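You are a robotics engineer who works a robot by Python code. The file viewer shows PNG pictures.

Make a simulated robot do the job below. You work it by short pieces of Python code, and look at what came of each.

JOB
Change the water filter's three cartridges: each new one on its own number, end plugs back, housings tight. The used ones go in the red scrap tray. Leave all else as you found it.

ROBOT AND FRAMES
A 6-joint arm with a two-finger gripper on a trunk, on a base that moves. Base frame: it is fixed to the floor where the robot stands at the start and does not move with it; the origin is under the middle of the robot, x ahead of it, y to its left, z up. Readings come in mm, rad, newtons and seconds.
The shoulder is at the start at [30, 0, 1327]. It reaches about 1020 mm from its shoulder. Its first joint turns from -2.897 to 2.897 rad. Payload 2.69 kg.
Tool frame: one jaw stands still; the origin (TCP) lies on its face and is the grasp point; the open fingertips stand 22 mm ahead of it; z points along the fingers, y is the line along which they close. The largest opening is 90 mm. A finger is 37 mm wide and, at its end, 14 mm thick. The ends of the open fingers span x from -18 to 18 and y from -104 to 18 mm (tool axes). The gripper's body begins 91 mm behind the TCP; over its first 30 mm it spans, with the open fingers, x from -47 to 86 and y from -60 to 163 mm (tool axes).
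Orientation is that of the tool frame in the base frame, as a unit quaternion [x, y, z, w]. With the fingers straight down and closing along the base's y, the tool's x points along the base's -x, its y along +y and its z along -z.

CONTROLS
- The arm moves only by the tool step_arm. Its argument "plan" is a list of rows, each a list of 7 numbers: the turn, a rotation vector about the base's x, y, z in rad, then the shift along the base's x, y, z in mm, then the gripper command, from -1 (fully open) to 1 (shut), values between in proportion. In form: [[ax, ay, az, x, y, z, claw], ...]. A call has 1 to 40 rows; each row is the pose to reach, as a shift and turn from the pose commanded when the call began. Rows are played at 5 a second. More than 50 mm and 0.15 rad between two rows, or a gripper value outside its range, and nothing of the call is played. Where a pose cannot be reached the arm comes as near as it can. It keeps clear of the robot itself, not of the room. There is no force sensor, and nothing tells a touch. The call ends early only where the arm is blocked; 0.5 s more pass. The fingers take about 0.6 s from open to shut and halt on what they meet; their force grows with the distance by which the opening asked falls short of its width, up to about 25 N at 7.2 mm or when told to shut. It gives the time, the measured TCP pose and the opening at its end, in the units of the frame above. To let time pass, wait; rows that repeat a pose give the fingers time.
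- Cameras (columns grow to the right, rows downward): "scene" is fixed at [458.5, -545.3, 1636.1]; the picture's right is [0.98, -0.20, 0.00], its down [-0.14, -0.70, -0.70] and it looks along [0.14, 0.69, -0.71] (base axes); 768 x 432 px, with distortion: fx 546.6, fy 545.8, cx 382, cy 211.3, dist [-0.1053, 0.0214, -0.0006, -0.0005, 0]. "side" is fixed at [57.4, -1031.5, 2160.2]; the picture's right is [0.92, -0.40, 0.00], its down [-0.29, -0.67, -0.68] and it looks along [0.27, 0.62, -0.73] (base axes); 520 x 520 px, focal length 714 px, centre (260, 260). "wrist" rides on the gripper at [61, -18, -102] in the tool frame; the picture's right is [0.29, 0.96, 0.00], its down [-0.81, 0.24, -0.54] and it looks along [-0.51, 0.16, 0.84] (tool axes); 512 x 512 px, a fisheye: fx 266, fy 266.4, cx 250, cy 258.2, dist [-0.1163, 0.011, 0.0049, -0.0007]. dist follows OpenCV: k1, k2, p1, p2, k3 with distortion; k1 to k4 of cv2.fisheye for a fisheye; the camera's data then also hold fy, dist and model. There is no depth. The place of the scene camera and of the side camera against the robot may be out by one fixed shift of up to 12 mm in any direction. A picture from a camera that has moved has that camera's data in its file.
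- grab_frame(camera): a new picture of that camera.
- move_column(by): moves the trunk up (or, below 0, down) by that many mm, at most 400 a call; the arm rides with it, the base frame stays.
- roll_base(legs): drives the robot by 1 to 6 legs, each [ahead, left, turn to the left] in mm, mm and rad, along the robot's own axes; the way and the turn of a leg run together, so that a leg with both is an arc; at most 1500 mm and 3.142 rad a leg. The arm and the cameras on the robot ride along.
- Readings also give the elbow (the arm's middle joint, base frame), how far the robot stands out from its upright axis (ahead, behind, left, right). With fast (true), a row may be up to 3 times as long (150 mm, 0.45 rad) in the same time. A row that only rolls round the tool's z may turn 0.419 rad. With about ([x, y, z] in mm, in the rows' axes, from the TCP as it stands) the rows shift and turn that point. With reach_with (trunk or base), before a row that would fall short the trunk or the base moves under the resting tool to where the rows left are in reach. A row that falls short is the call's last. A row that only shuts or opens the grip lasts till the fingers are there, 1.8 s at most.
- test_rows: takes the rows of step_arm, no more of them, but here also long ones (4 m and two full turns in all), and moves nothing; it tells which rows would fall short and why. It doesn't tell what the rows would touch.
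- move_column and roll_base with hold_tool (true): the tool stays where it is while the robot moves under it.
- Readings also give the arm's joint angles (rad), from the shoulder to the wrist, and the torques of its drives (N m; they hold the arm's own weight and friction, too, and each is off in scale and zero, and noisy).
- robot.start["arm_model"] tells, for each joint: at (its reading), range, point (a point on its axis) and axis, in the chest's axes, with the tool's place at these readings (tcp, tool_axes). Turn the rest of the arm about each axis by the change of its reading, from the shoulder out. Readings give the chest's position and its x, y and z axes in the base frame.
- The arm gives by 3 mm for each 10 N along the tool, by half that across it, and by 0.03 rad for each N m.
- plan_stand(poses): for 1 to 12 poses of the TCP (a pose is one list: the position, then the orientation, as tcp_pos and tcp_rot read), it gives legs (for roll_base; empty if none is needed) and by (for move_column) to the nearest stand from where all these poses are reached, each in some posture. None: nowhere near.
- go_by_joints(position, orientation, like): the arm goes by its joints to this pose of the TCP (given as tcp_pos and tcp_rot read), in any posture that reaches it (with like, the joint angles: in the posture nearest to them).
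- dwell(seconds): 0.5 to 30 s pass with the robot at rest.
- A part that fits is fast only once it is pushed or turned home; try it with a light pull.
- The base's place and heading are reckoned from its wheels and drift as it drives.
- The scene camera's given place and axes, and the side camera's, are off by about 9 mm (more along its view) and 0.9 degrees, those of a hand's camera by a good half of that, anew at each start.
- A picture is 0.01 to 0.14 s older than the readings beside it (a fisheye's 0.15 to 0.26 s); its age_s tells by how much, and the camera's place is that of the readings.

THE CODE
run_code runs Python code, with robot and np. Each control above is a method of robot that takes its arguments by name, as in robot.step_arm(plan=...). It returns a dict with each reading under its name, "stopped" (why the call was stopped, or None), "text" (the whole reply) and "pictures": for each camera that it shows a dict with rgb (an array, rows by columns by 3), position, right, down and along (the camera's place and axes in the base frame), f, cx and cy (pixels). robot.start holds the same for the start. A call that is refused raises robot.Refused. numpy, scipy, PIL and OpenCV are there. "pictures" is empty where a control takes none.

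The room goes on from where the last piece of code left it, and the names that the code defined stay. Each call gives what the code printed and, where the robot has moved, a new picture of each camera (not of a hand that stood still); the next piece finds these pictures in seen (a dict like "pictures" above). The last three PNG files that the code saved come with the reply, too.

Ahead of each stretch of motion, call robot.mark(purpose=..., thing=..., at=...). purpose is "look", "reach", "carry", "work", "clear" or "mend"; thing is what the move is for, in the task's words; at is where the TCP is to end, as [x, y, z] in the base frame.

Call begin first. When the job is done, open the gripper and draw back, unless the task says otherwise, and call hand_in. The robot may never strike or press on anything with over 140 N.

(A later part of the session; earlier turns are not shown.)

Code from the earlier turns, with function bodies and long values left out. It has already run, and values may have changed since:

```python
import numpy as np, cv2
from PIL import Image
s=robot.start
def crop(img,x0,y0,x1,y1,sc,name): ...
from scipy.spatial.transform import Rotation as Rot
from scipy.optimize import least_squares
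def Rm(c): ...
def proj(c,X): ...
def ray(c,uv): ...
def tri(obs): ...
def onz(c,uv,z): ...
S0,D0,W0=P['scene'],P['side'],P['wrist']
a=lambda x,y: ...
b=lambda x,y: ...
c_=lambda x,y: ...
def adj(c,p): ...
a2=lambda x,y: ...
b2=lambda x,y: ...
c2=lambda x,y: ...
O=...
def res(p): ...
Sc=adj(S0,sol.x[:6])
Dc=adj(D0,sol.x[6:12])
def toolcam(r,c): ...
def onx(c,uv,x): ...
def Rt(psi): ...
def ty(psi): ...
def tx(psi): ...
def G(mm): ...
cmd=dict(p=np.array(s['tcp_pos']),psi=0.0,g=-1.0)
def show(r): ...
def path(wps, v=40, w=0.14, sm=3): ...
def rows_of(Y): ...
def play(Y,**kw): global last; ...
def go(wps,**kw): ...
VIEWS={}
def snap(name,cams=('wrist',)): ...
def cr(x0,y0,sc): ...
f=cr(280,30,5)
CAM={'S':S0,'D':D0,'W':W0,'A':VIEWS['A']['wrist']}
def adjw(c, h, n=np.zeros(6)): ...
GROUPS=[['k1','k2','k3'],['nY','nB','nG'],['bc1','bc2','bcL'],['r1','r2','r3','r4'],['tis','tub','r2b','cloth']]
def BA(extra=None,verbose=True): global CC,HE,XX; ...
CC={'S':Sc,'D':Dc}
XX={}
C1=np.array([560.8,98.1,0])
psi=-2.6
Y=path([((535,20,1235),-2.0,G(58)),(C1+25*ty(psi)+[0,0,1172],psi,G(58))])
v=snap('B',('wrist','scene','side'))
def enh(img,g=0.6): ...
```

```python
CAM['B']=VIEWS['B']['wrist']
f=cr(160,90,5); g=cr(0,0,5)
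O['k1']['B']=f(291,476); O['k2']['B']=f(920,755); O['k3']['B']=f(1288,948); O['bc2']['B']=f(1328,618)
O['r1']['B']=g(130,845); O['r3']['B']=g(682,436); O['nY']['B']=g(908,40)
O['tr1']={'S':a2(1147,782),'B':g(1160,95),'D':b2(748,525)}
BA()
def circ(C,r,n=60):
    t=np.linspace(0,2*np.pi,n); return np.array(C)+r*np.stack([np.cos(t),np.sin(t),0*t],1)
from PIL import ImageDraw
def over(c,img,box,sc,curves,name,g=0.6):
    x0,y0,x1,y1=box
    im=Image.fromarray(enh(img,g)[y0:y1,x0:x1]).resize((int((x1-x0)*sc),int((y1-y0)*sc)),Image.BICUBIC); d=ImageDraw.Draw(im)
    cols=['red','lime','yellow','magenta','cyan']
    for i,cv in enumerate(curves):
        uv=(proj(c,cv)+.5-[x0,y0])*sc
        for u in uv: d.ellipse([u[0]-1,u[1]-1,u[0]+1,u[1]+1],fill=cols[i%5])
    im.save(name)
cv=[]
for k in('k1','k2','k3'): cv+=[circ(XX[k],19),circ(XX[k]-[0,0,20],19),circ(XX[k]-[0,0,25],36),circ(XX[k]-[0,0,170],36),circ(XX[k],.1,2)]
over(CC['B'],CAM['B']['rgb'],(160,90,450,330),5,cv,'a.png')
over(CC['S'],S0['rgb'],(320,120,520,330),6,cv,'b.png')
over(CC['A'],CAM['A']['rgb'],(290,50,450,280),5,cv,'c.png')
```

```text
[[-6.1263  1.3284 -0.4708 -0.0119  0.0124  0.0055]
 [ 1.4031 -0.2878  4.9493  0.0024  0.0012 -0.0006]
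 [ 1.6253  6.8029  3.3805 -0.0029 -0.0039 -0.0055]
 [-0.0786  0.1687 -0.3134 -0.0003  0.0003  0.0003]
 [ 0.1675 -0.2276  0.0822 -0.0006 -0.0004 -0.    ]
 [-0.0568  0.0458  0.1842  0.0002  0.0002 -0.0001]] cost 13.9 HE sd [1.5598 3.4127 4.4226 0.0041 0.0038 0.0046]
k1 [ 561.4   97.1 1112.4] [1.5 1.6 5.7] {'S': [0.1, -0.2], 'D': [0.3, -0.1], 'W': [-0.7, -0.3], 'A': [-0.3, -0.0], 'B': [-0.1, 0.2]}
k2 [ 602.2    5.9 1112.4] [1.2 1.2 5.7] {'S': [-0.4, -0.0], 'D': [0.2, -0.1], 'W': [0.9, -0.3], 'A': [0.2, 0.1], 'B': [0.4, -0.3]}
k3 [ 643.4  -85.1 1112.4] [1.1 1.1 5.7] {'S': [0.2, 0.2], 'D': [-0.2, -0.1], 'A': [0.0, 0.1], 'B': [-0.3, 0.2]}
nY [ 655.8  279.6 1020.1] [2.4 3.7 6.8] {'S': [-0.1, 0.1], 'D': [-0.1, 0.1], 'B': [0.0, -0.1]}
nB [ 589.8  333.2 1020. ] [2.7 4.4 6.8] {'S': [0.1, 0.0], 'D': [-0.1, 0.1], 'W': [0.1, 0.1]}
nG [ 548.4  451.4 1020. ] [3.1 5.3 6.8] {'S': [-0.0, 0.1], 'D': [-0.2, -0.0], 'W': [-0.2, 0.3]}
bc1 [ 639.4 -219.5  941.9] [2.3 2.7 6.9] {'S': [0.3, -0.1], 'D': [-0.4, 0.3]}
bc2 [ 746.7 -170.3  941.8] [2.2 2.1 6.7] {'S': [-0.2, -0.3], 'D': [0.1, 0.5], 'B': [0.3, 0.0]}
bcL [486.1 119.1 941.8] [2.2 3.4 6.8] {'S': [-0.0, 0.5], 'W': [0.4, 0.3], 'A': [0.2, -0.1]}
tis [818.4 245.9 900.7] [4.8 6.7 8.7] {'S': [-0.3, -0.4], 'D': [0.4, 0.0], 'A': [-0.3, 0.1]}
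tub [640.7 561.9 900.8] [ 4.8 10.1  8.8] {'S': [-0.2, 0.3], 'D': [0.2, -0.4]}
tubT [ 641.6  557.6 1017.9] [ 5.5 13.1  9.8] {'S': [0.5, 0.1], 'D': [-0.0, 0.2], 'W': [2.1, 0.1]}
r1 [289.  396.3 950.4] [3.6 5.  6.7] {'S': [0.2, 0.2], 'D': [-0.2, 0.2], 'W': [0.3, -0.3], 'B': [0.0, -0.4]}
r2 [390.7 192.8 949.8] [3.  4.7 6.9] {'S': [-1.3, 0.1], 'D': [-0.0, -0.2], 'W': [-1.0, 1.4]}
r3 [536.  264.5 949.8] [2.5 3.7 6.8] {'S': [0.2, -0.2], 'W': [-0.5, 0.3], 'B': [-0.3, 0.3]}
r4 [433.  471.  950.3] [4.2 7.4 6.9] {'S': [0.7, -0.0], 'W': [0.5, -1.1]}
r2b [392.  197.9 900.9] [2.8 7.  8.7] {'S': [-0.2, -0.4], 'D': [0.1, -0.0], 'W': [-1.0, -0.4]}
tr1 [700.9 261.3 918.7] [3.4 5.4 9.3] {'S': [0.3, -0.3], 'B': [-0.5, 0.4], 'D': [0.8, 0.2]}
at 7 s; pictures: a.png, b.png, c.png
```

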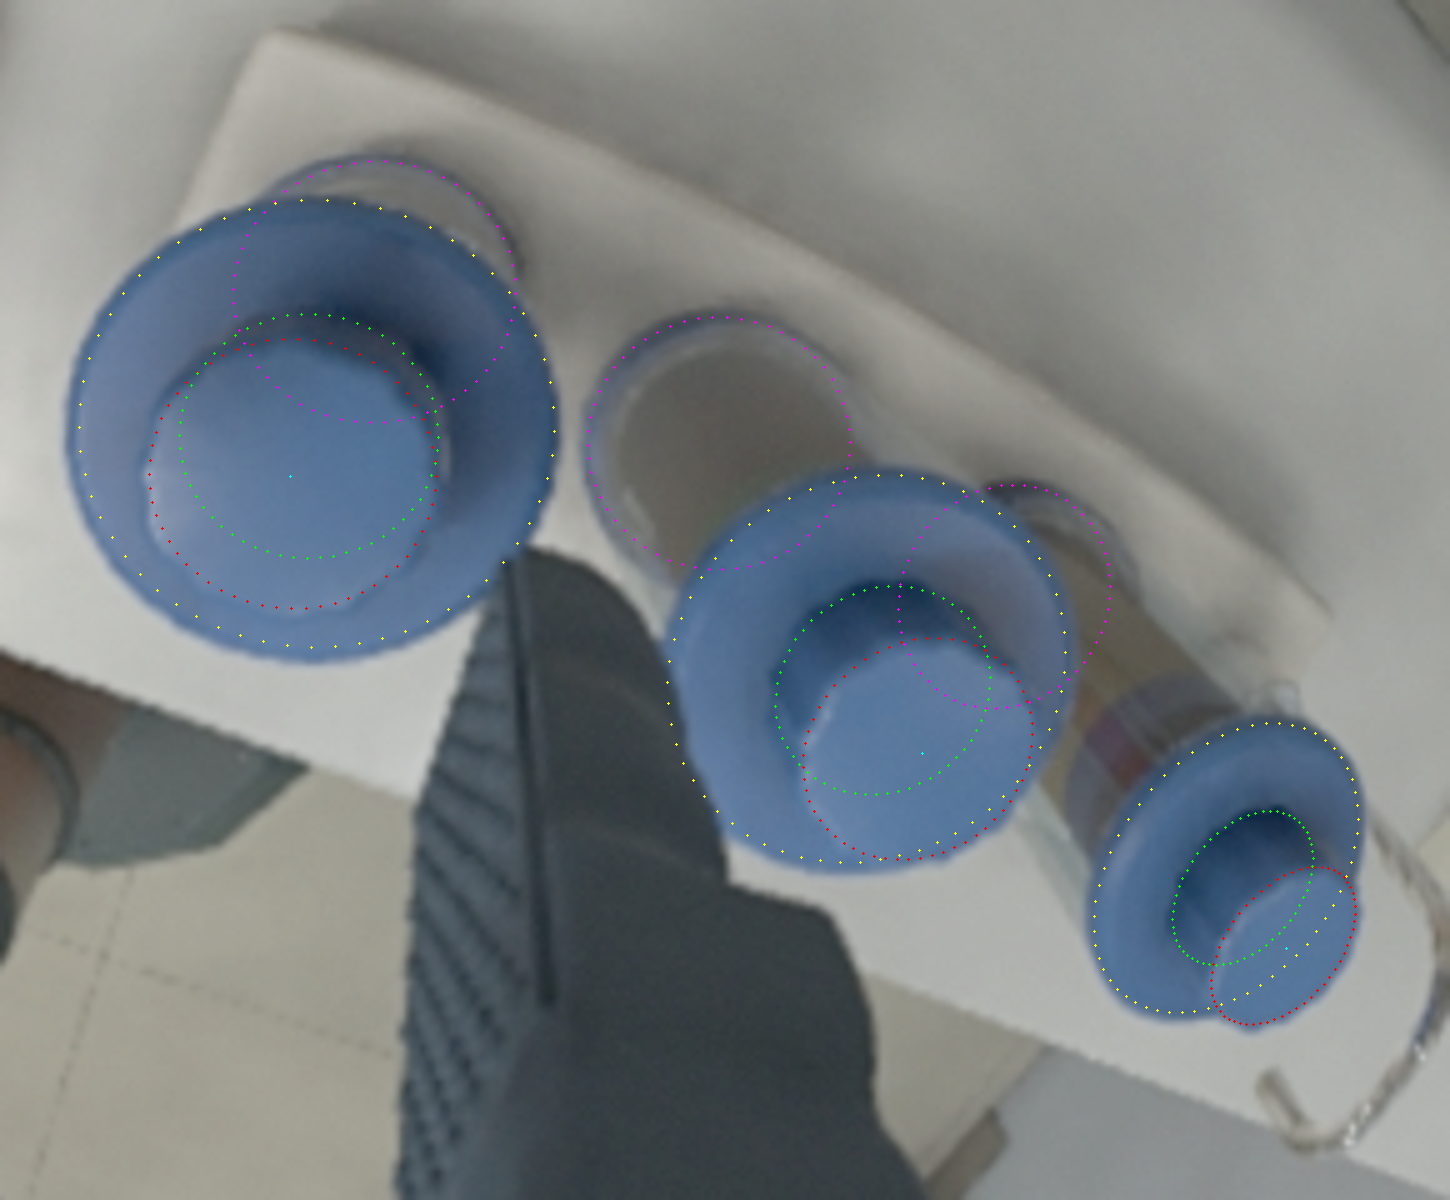

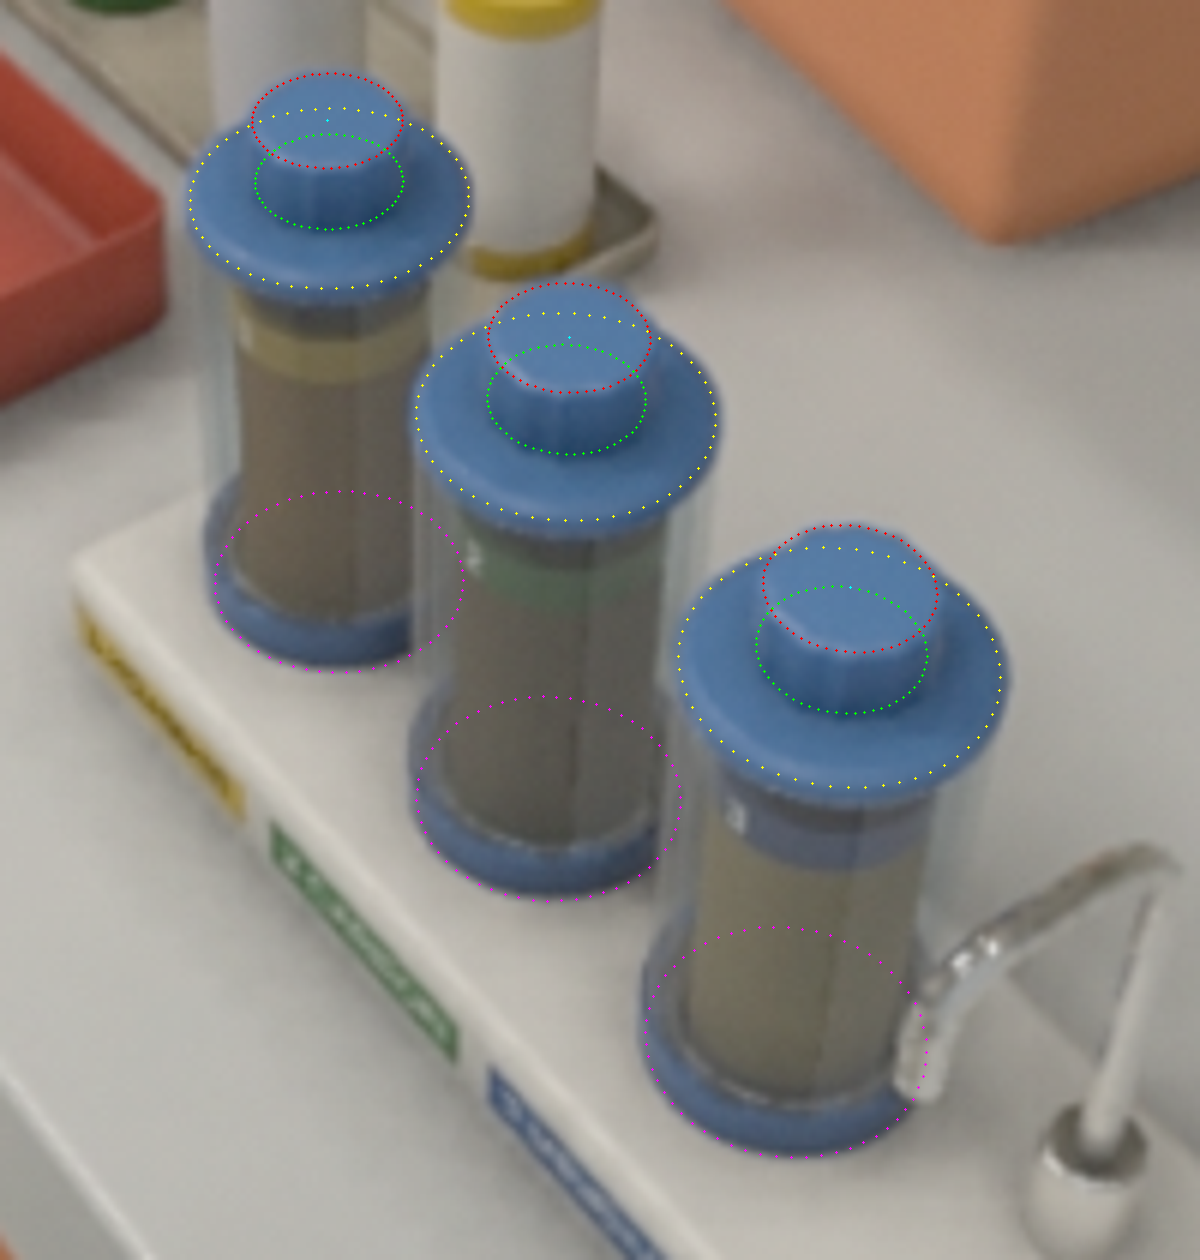

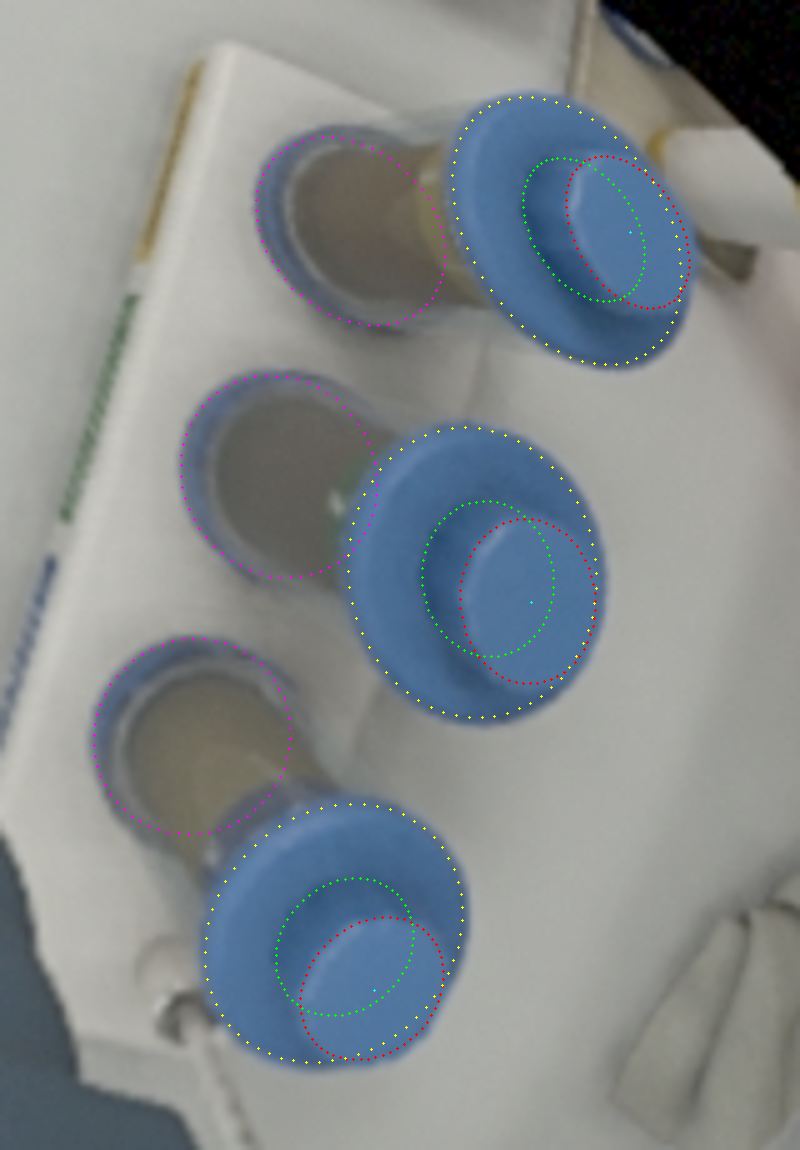

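```python
Ts=[toolcam(s,W0)]+[toolcam(VIEWS[k]['r'],VIEWS[k]['wrist']) for k in'AB']
WTn=dict(W0); WTn['position']=np.array([60.7,-18.4,-102.4])
M=Rot.from_matrix([Rm(t).T for t in Ts]).mean().as_matrix(); WTn['right'],WTn['down'],WTn['along']=M.T
WT=adjw(WTn,HE); print(WT['position'])
def seg(p,q,n=30): return np.linspace(p,q,n)
cv=[seg([18.5,0,22],[18.5,0,-48]),seg([-18.5,0,22],[-18.5,0,-48]),seg([-18.5,0,22],[18.5,0,22])]
over(WT,CAM['B']['rgb'],(60,150,340,380),5,cv,'a.png',.45)
h=cr(0,140,3.5)
for n,uv in dict(pivot=h(138,748),mtip=h(420,86),mpadlo=h(470,160),mpadhi=h(392,277),mpadhi2=h(352,277),ftip=h(918,215),fpadhi=h(942,528)).items():
    print(n,onx(WT,uv,16),onx(WT,uv,18.5))
print(onx(WT,h(392,480),-18.5),onx(WT,h(466,315),-18.5))
print('open:',[onx(WT,uv,18.5) for uv in (c2(160,65),c2(187,110),c2(160,195))],onx(WT,c2(173,333),-18.5),onx(WT,c2(188,215),-18.5))
# gripper outline in the scene camera, view A
def toolpts(vw,Q): 
    return (np.array(vw['r']['tcp_pos'])+np.atleast_2d(Q)@Rt(vw['cmd']['psi']).T)
box=lambda y,z:np.r_[seg([-18.5,y,z],[18.5,y,z],12)]
for nm,fn,bx in(('A','b.png',(240,70,400,220)),('B','c.png',(320,30,440,150))):
    vw=VIEWS[nm]
    over(CC['S'],vw['scene']['rgb'],bx,8,[toolpts(vw,np.r_[cv[0],cv[1],cv[2]]),toolpts(vw,box(-58,22)),toolpts(vw,box(-58,32))],fn)
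```

```text
[  53.93892636  -14.66101573 -103.21048875]
pivot [ 16.  -41.  -88.9] [ 18.5 -39.2 -89.8]
mtip [ 16.  -71.8  13.8] [ 18.5 -68.    6.1]
mpadlo [ 16.  -51.7 -10.3] [ 18.5 -49.3 -16.4]
mpadhi [ 16.  -46.6 -39.6] [ 18.5 -44.5 -43.8]
mpadhi2 [ 16.  -50.1 -41.2] [ 18.5 -47.8 -45.3]
ftip [16.   1.8  7.9] [18.5  0.7  0.5]
fpadhi [ 16.    1.4 -53.8] [ 18.5   0.3 -57. ]
[-18.5 -52.9 -27. ] [-18.5 -58.7  12.7]
open: [array([ 18.5, -96.2,  -7.2]), array([ 18.5, -73.5, -25.4]), array([ 18.5, -59.7, -49.7])] [-18.5 -73.4 -33.7] [-18.5 -93.4   1.5]
at 7 s; pictures: a.png, b.png, c.png
```

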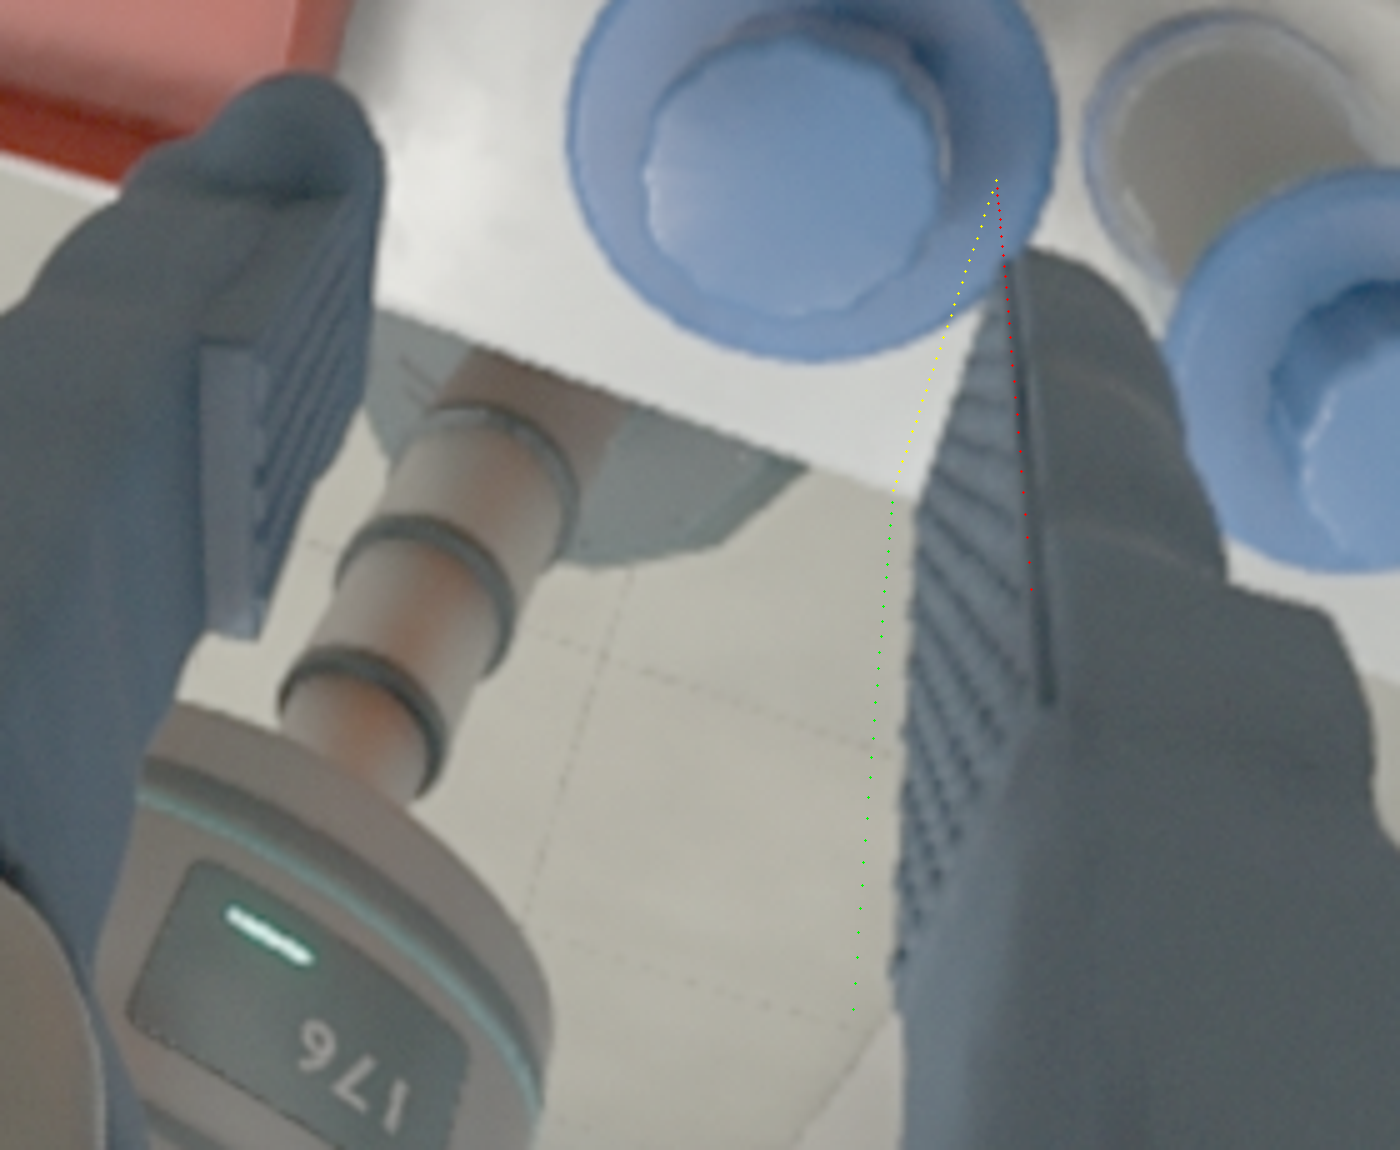

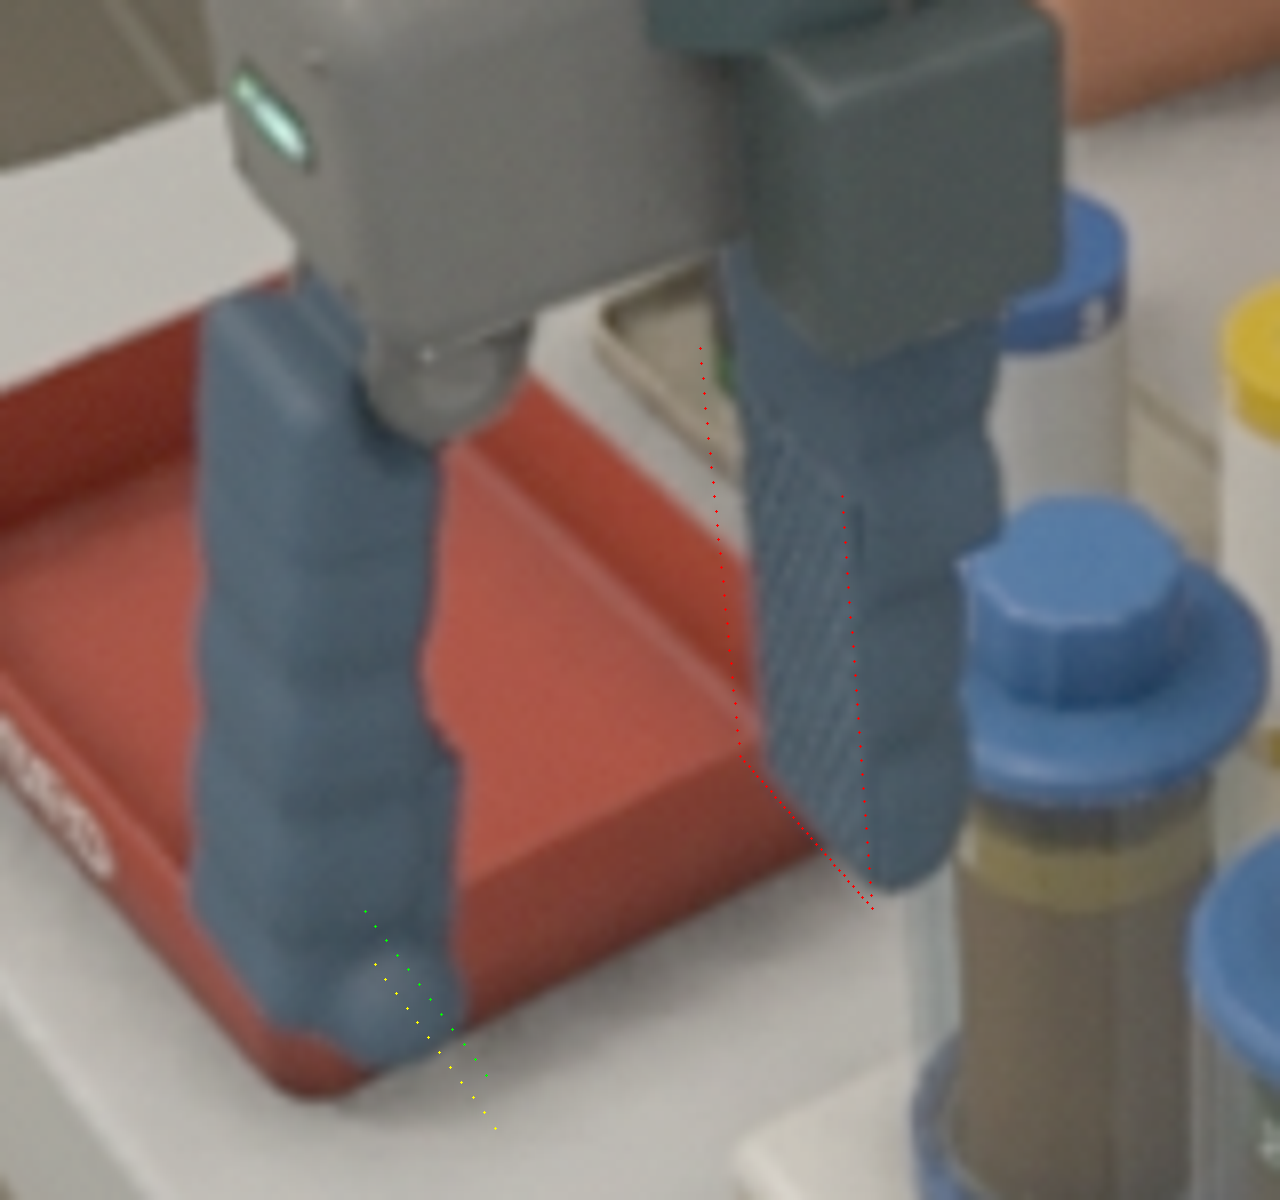

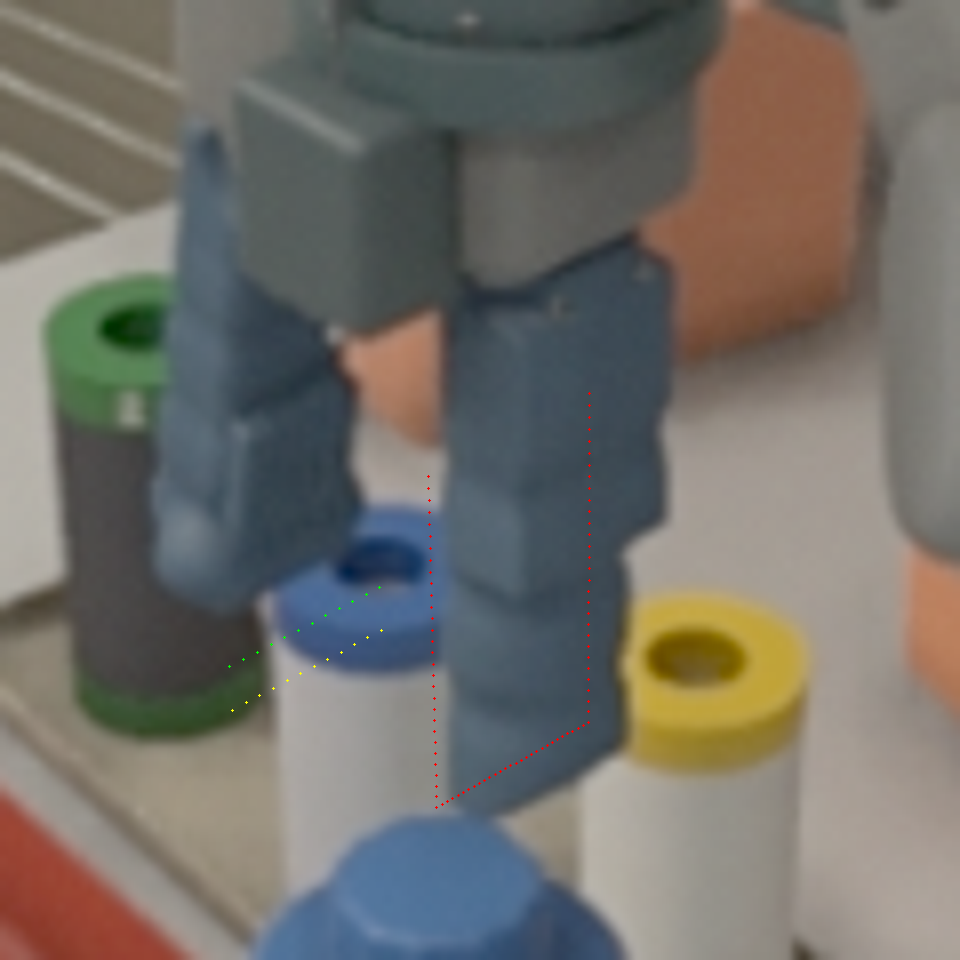

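```python
cmd['p']=cmd['p']+[-0.6,1.7,1.9]
C1=np.array([561.4,97.1,0]); psi=-2.6; ZK=1117.0
robot.mark(purpose='reach',thing='housing 1',at=list(C1+20*ty(psi)+[0,0,ZK]))
Y=path([(C1+24*ty(psi)+[0,0,ZK+3],psi,G(54),20),(C1+20*ty(psi)+[0,0,ZK],psi,G(46),6)],sm=2)
Y=np.r_[Y,[np.r_[Y[-1,:4],1]]]
print(Y.round(2))
r=play(Y)
v=snap('G1',('wrist','scene','side'))
crop(enh(v['wrist']['rgb']),60,120,380,400,4,'a.png')
crop(enh(v['scene']['rgb']),310,70,450,250,6,'b.png')
```

```text
[[ 573.2    78.08 1165.08   -2.6    -0.27]
 [ 573.42   77.47 1147.44   -2.6    -0.25]
 [ 573.65   76.87 1129.8    -2.6    -0.22]
 [ 572.73   78.27 1118.99   -2.6    -0.11]
 [ 571.71   79.96 1117.     -2.6    -0.02]
 [ 571.71   79.96 1117.     -2.6     1.  ]]
t 9.2 stop None tcp [569.2, 81.1, 1116.7] err [-2.5  1.1 -0.3] rot err [-0.003 -0.003 -0.003] gap 40.2
   q [-0.148, 0.649, 0.0, 1.82, -0.005, 0.667, 2.754] tau [0.51, -25.02, -1.36, -8.06, -0.23, -0.14, -0.13]
at 9 s; pictures: scene, wrist, side, a.png, b.png
```

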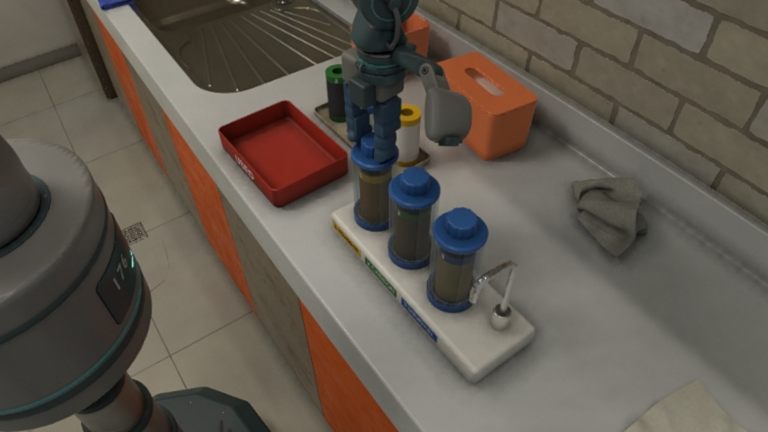

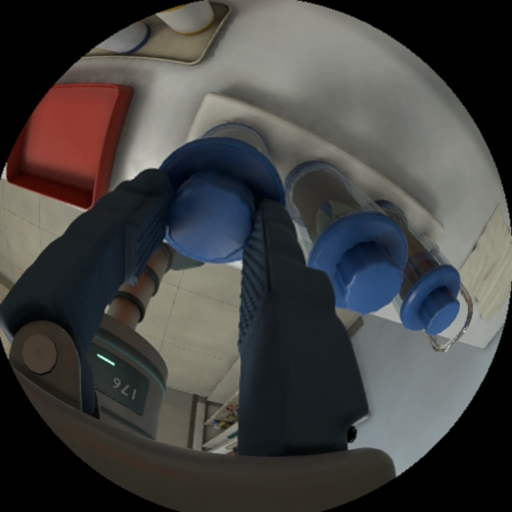

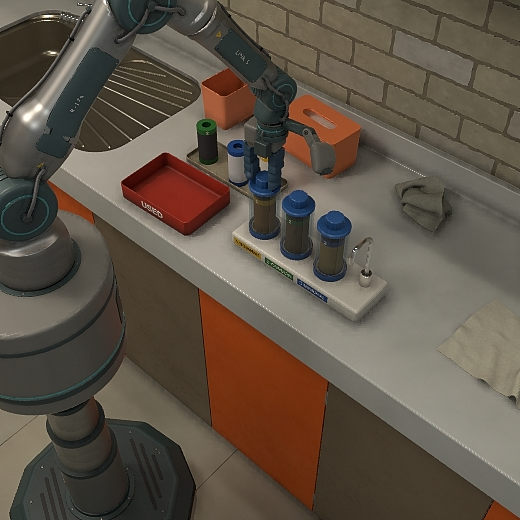

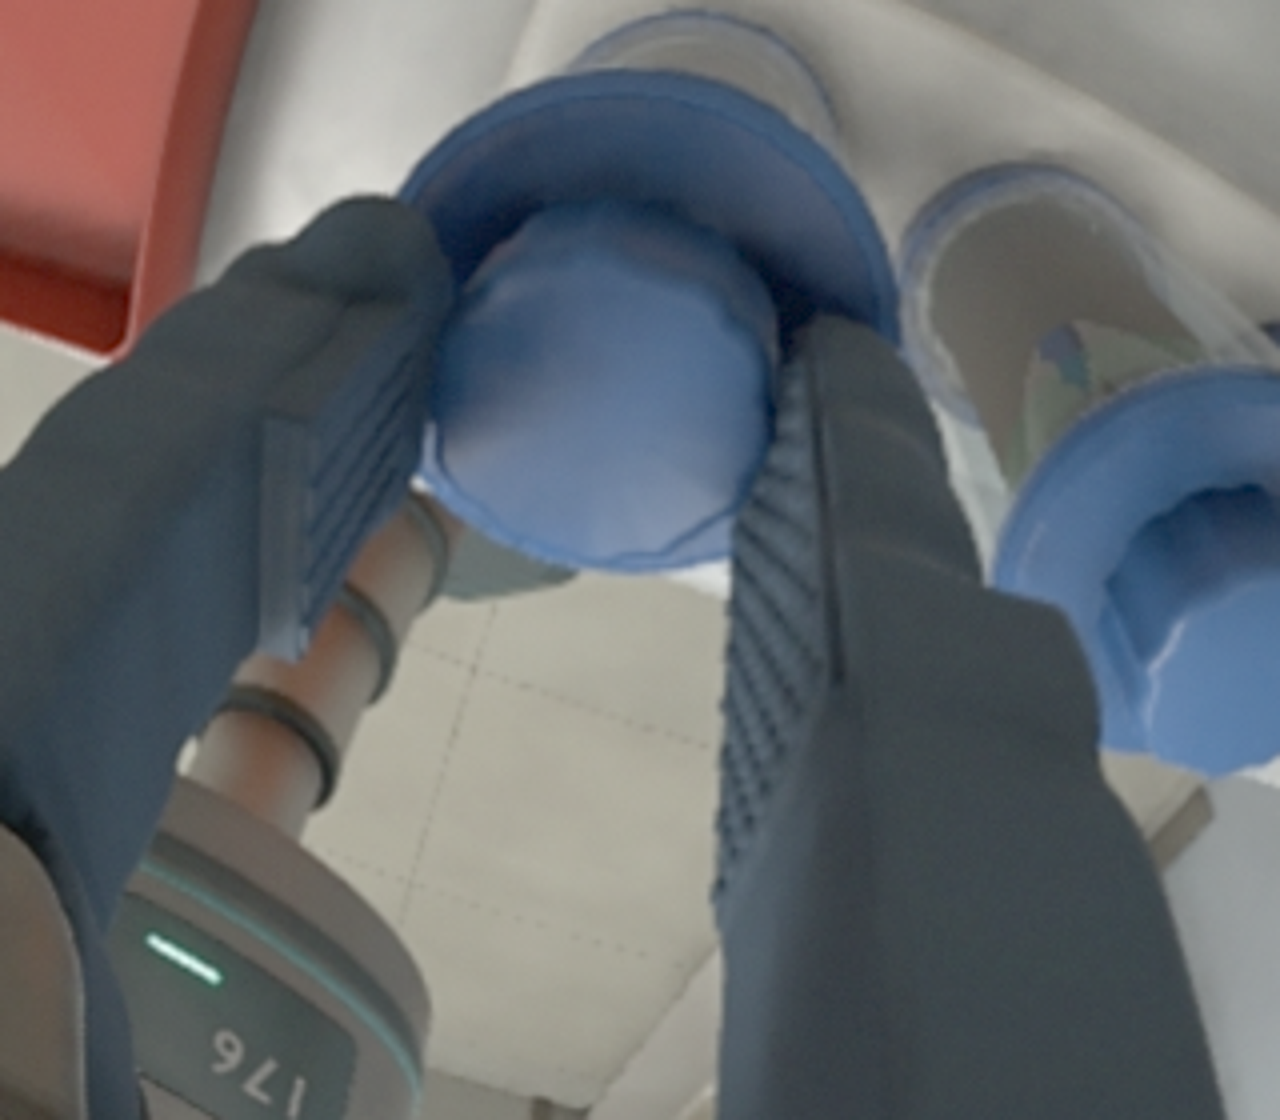

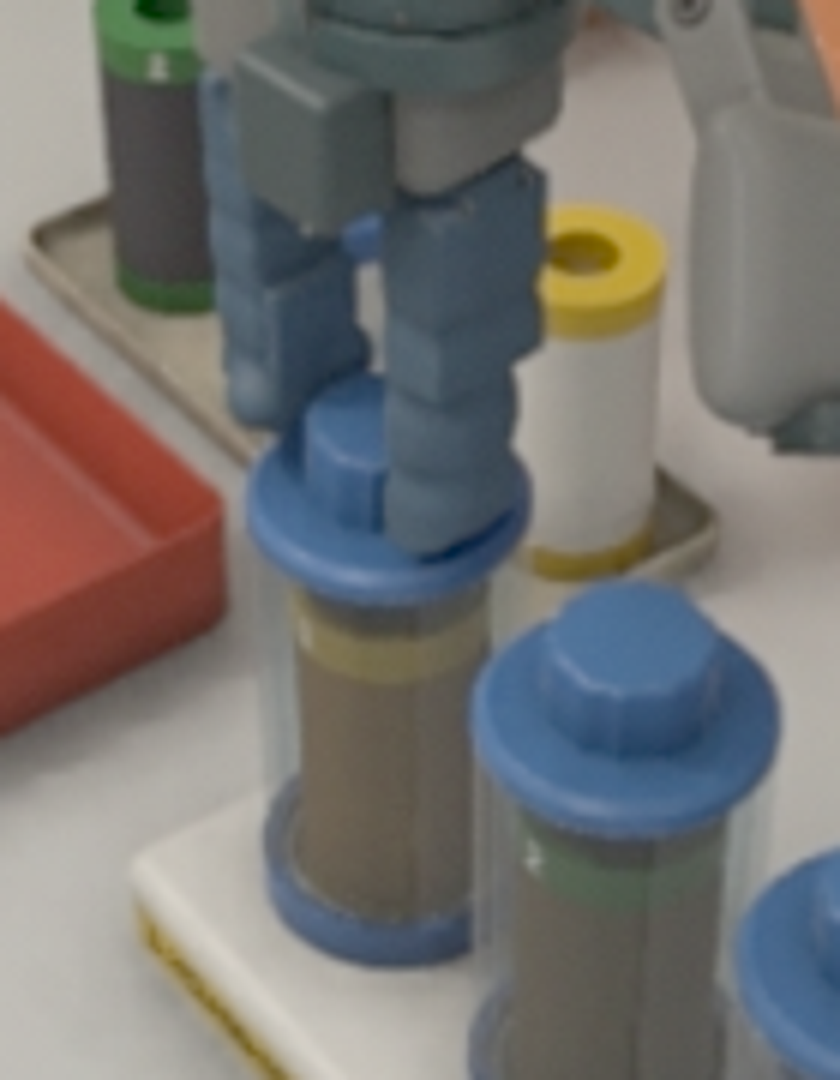

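```python
f=cr(60,120,4)
def onzt(uv,z,c=None): return onz(c or WT,uv,z)
print('knob in tool',onzt(f(602,405),4.6))
print('cam reading', v['wrist']['position']-Rt(cmd['psi'])@WTn['position'])
def turn(C,psi1,z1,rad=20,w=0.14,g=1,ease=True):
    p0=cmd['psi']; n=int(np.ceil(abs(psi1-p0)/w))
    u=np.linspace(0,1,n+1)
    if ease: u=np.convolve(np.r_[0,u,1],[.5,.5],'valid')
    u=u[1:]
    return np.array([np.r_[(np.r_[C[:2],0]+rad*ty(p0+(psi1-p0)*t))[:2],cmd['p'][2]+(z1-cmd['p'][2])*t,p0+(psi1-p0)*t,g] for t in u])
robot.mark(purpose='work',thing='housing 1: unscrew',at=list(C1+20*ty(-1.55)+[0,0,ZK+1]))
r=play(turn(C1,-1.55,ZK+1))
v=snap('G2',('wrist','scene','side'))
crop(enh(v['wrist']['rgb']),60,120,380,400,4,'a.png')
crop(enh(v['scene']['rgb']),310,70,450,250,6,'b.png')
```

```text
knob in tool [  1.4 -18.    4.6]
cam reading [ 570.07207791   81.24231367 1118.        ]
t 11.3 stop None tcp [582.4, 96.2, 1117.6] err [ 1.  -1.3 -0.4] rot err [-0.004 -0.004  0.002] gap 40.2
   q [-0.178, 0.668, 0.0, 1.775, -0.01, 0.689, 1.733] tau [-1.69, -26.65, -0.7, -7.62, 0.31, 0.81, -0.05]
at 11 s; pictures: scene, wrist, side, a.png, b.png
```

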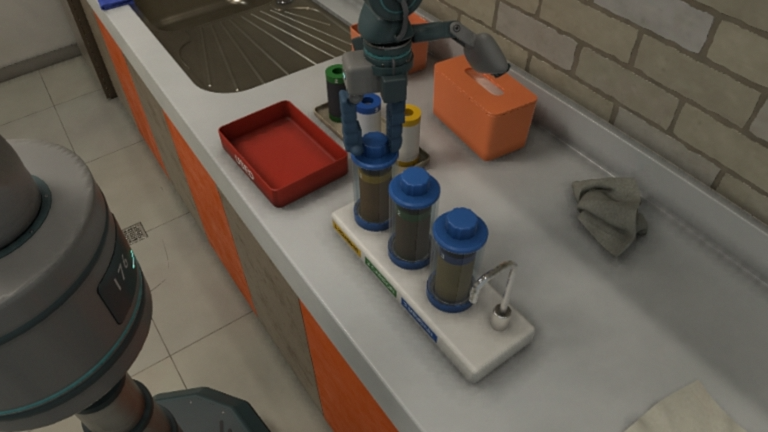

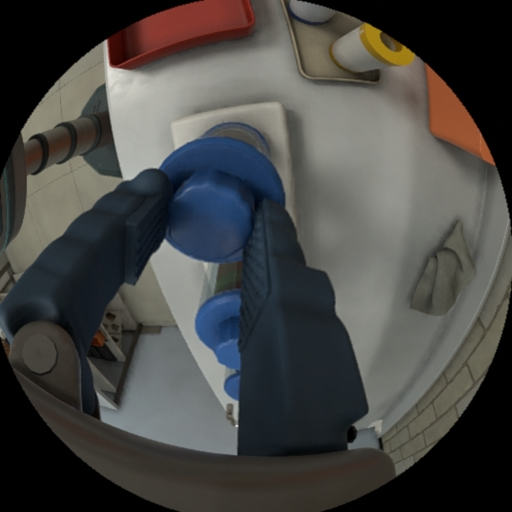

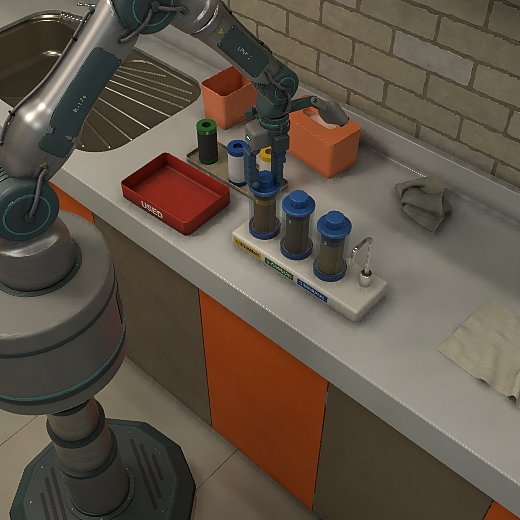

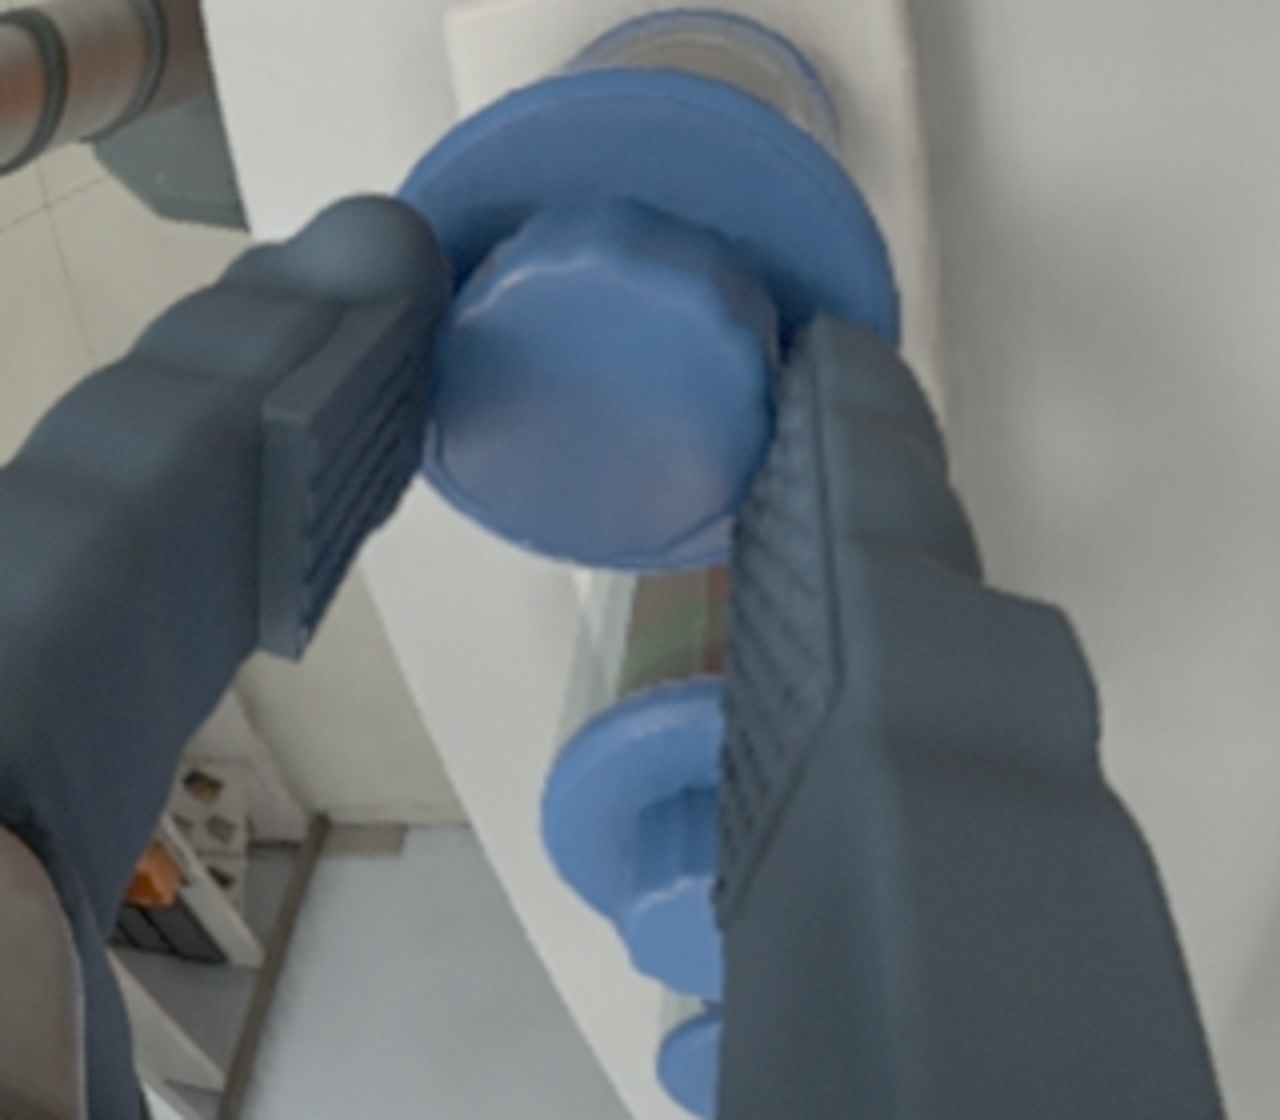

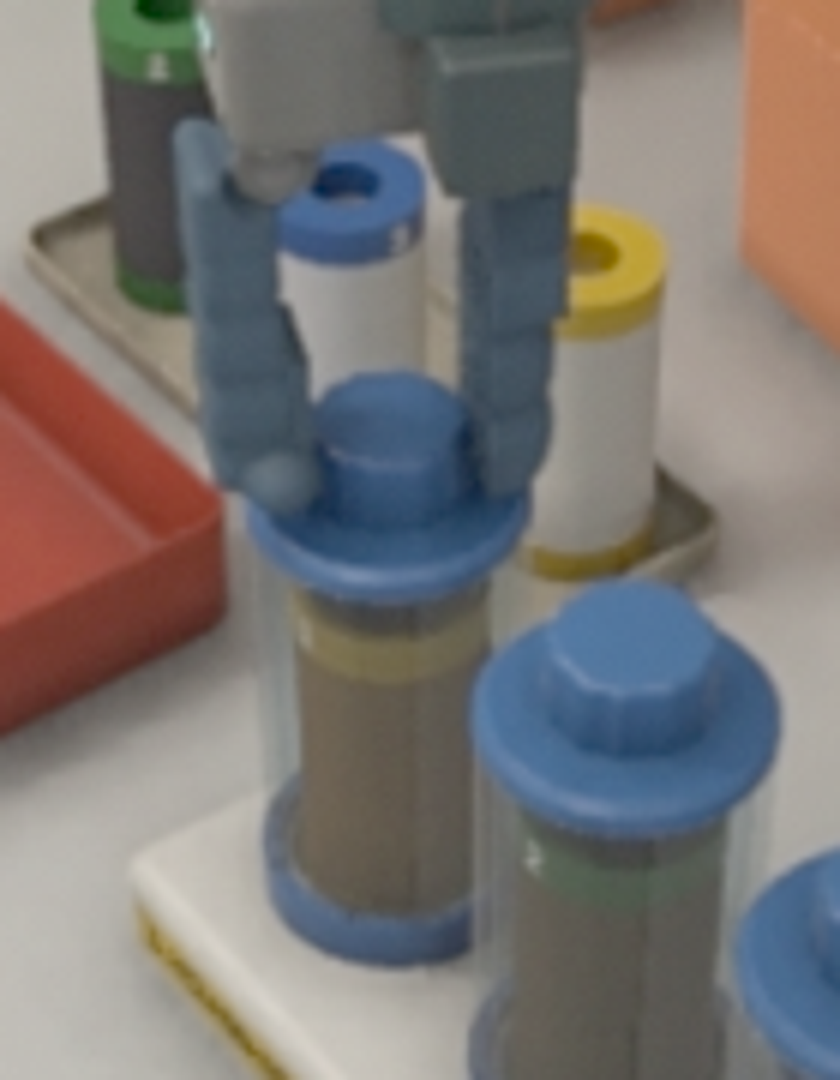

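```python
from scipy.ndimage import map_coordinates, gaussian_filter
def shift(i0,i1,box,ch=None):
    x0,y0,x1,y1=box; yy,xx=np.mgrid[y0:y1,x0:x1]
    F=lambda im:gaussian_filter(im[...,2].astype(float)-im[...,0],0.7)
    A,B=F(i0),F(i1)
    def rs(p): return (map_coordinates(B,[yy+p[1],xx+p[0]],order=3)*p[2]+p[3]-A[y0:y1,x0:x1]).ravel()
    return least_squares(rs,[0,0,1,0]).x[:2].round(2)
def capbox(k):
    u=proj(CC['S'],XX[k]+[-8,-36,-30])[0].astype(int); return (u[0]-13,u[1]-5,u[0]+13,u[1]+6)
def rise(k,img,ref=None):
    d=shift(S0['rgb'] if ref is None else ref,img,capbox(k)); X=XX[k]+[-8,-36,-30]
    return d,round(float(d[1]/(proj(CC['S'],X+[0,0,1])-proj(CC['S'],X))[0,1]),2)
for n in('G1','G2'):
    print(n,[rise(k,VIEWS[n]['scene']['rgb']) for k in('k1','k2','k3')])
```

```text
G1 [(array([-0.08,  0.67]), -1.36), (array([0.09, 0.21]), -0.43), (array([0.17, 0.12]), -0.25)]
G2 [(array([0.03, 0.28]), -0.57), (array([0.28, 0.09]), -0.18), (array([0.36, 0.09]), -0.19)]
at 11 s; pictures: none, as the robot has not moved
```

```python
C1=np.array([561.8,97.2,0])
robot.mark(purpose='work',thing='housing 1: unscrew',at=list(C1+19*ty(0.9)+[0,0,ZK+5]))
r=play(turn(C1,0.9,ZK+5,rad=19,w=0.145))
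v=snap('G3',('wrist','scene','side'))
print([rise(k,v['scene']['rgb']) for k in('k1','k2','k3')])
crop(enh(v['wrist']['rgb']),60,120,380,400,4,'a.png')
crop(enh(v['scene']['rgb']),310,70,450,250,6,'b.png')
```

```text
t 15.3 stop None tcp [546.1, 111.8, 1118.2] err [-0.8  2.8 -3.8] rot err [0.012 0.003 0.009] gap 40.2
   q [-0.206, 0.613, 0.0, 1.885, 0.021, 0.639, -0.719] tau [6.04, -27.44, -0.51, -8.03, -1.51, 0.72, 0.01]
[(array([-1.53,  0.04]), -0.08), (array([-0.91,  0.48]), -0.97), (array([-0.37,  0.22]), -0.45)]
at 15 s; pictures: scene, wrist, side, a.png, b.png
```

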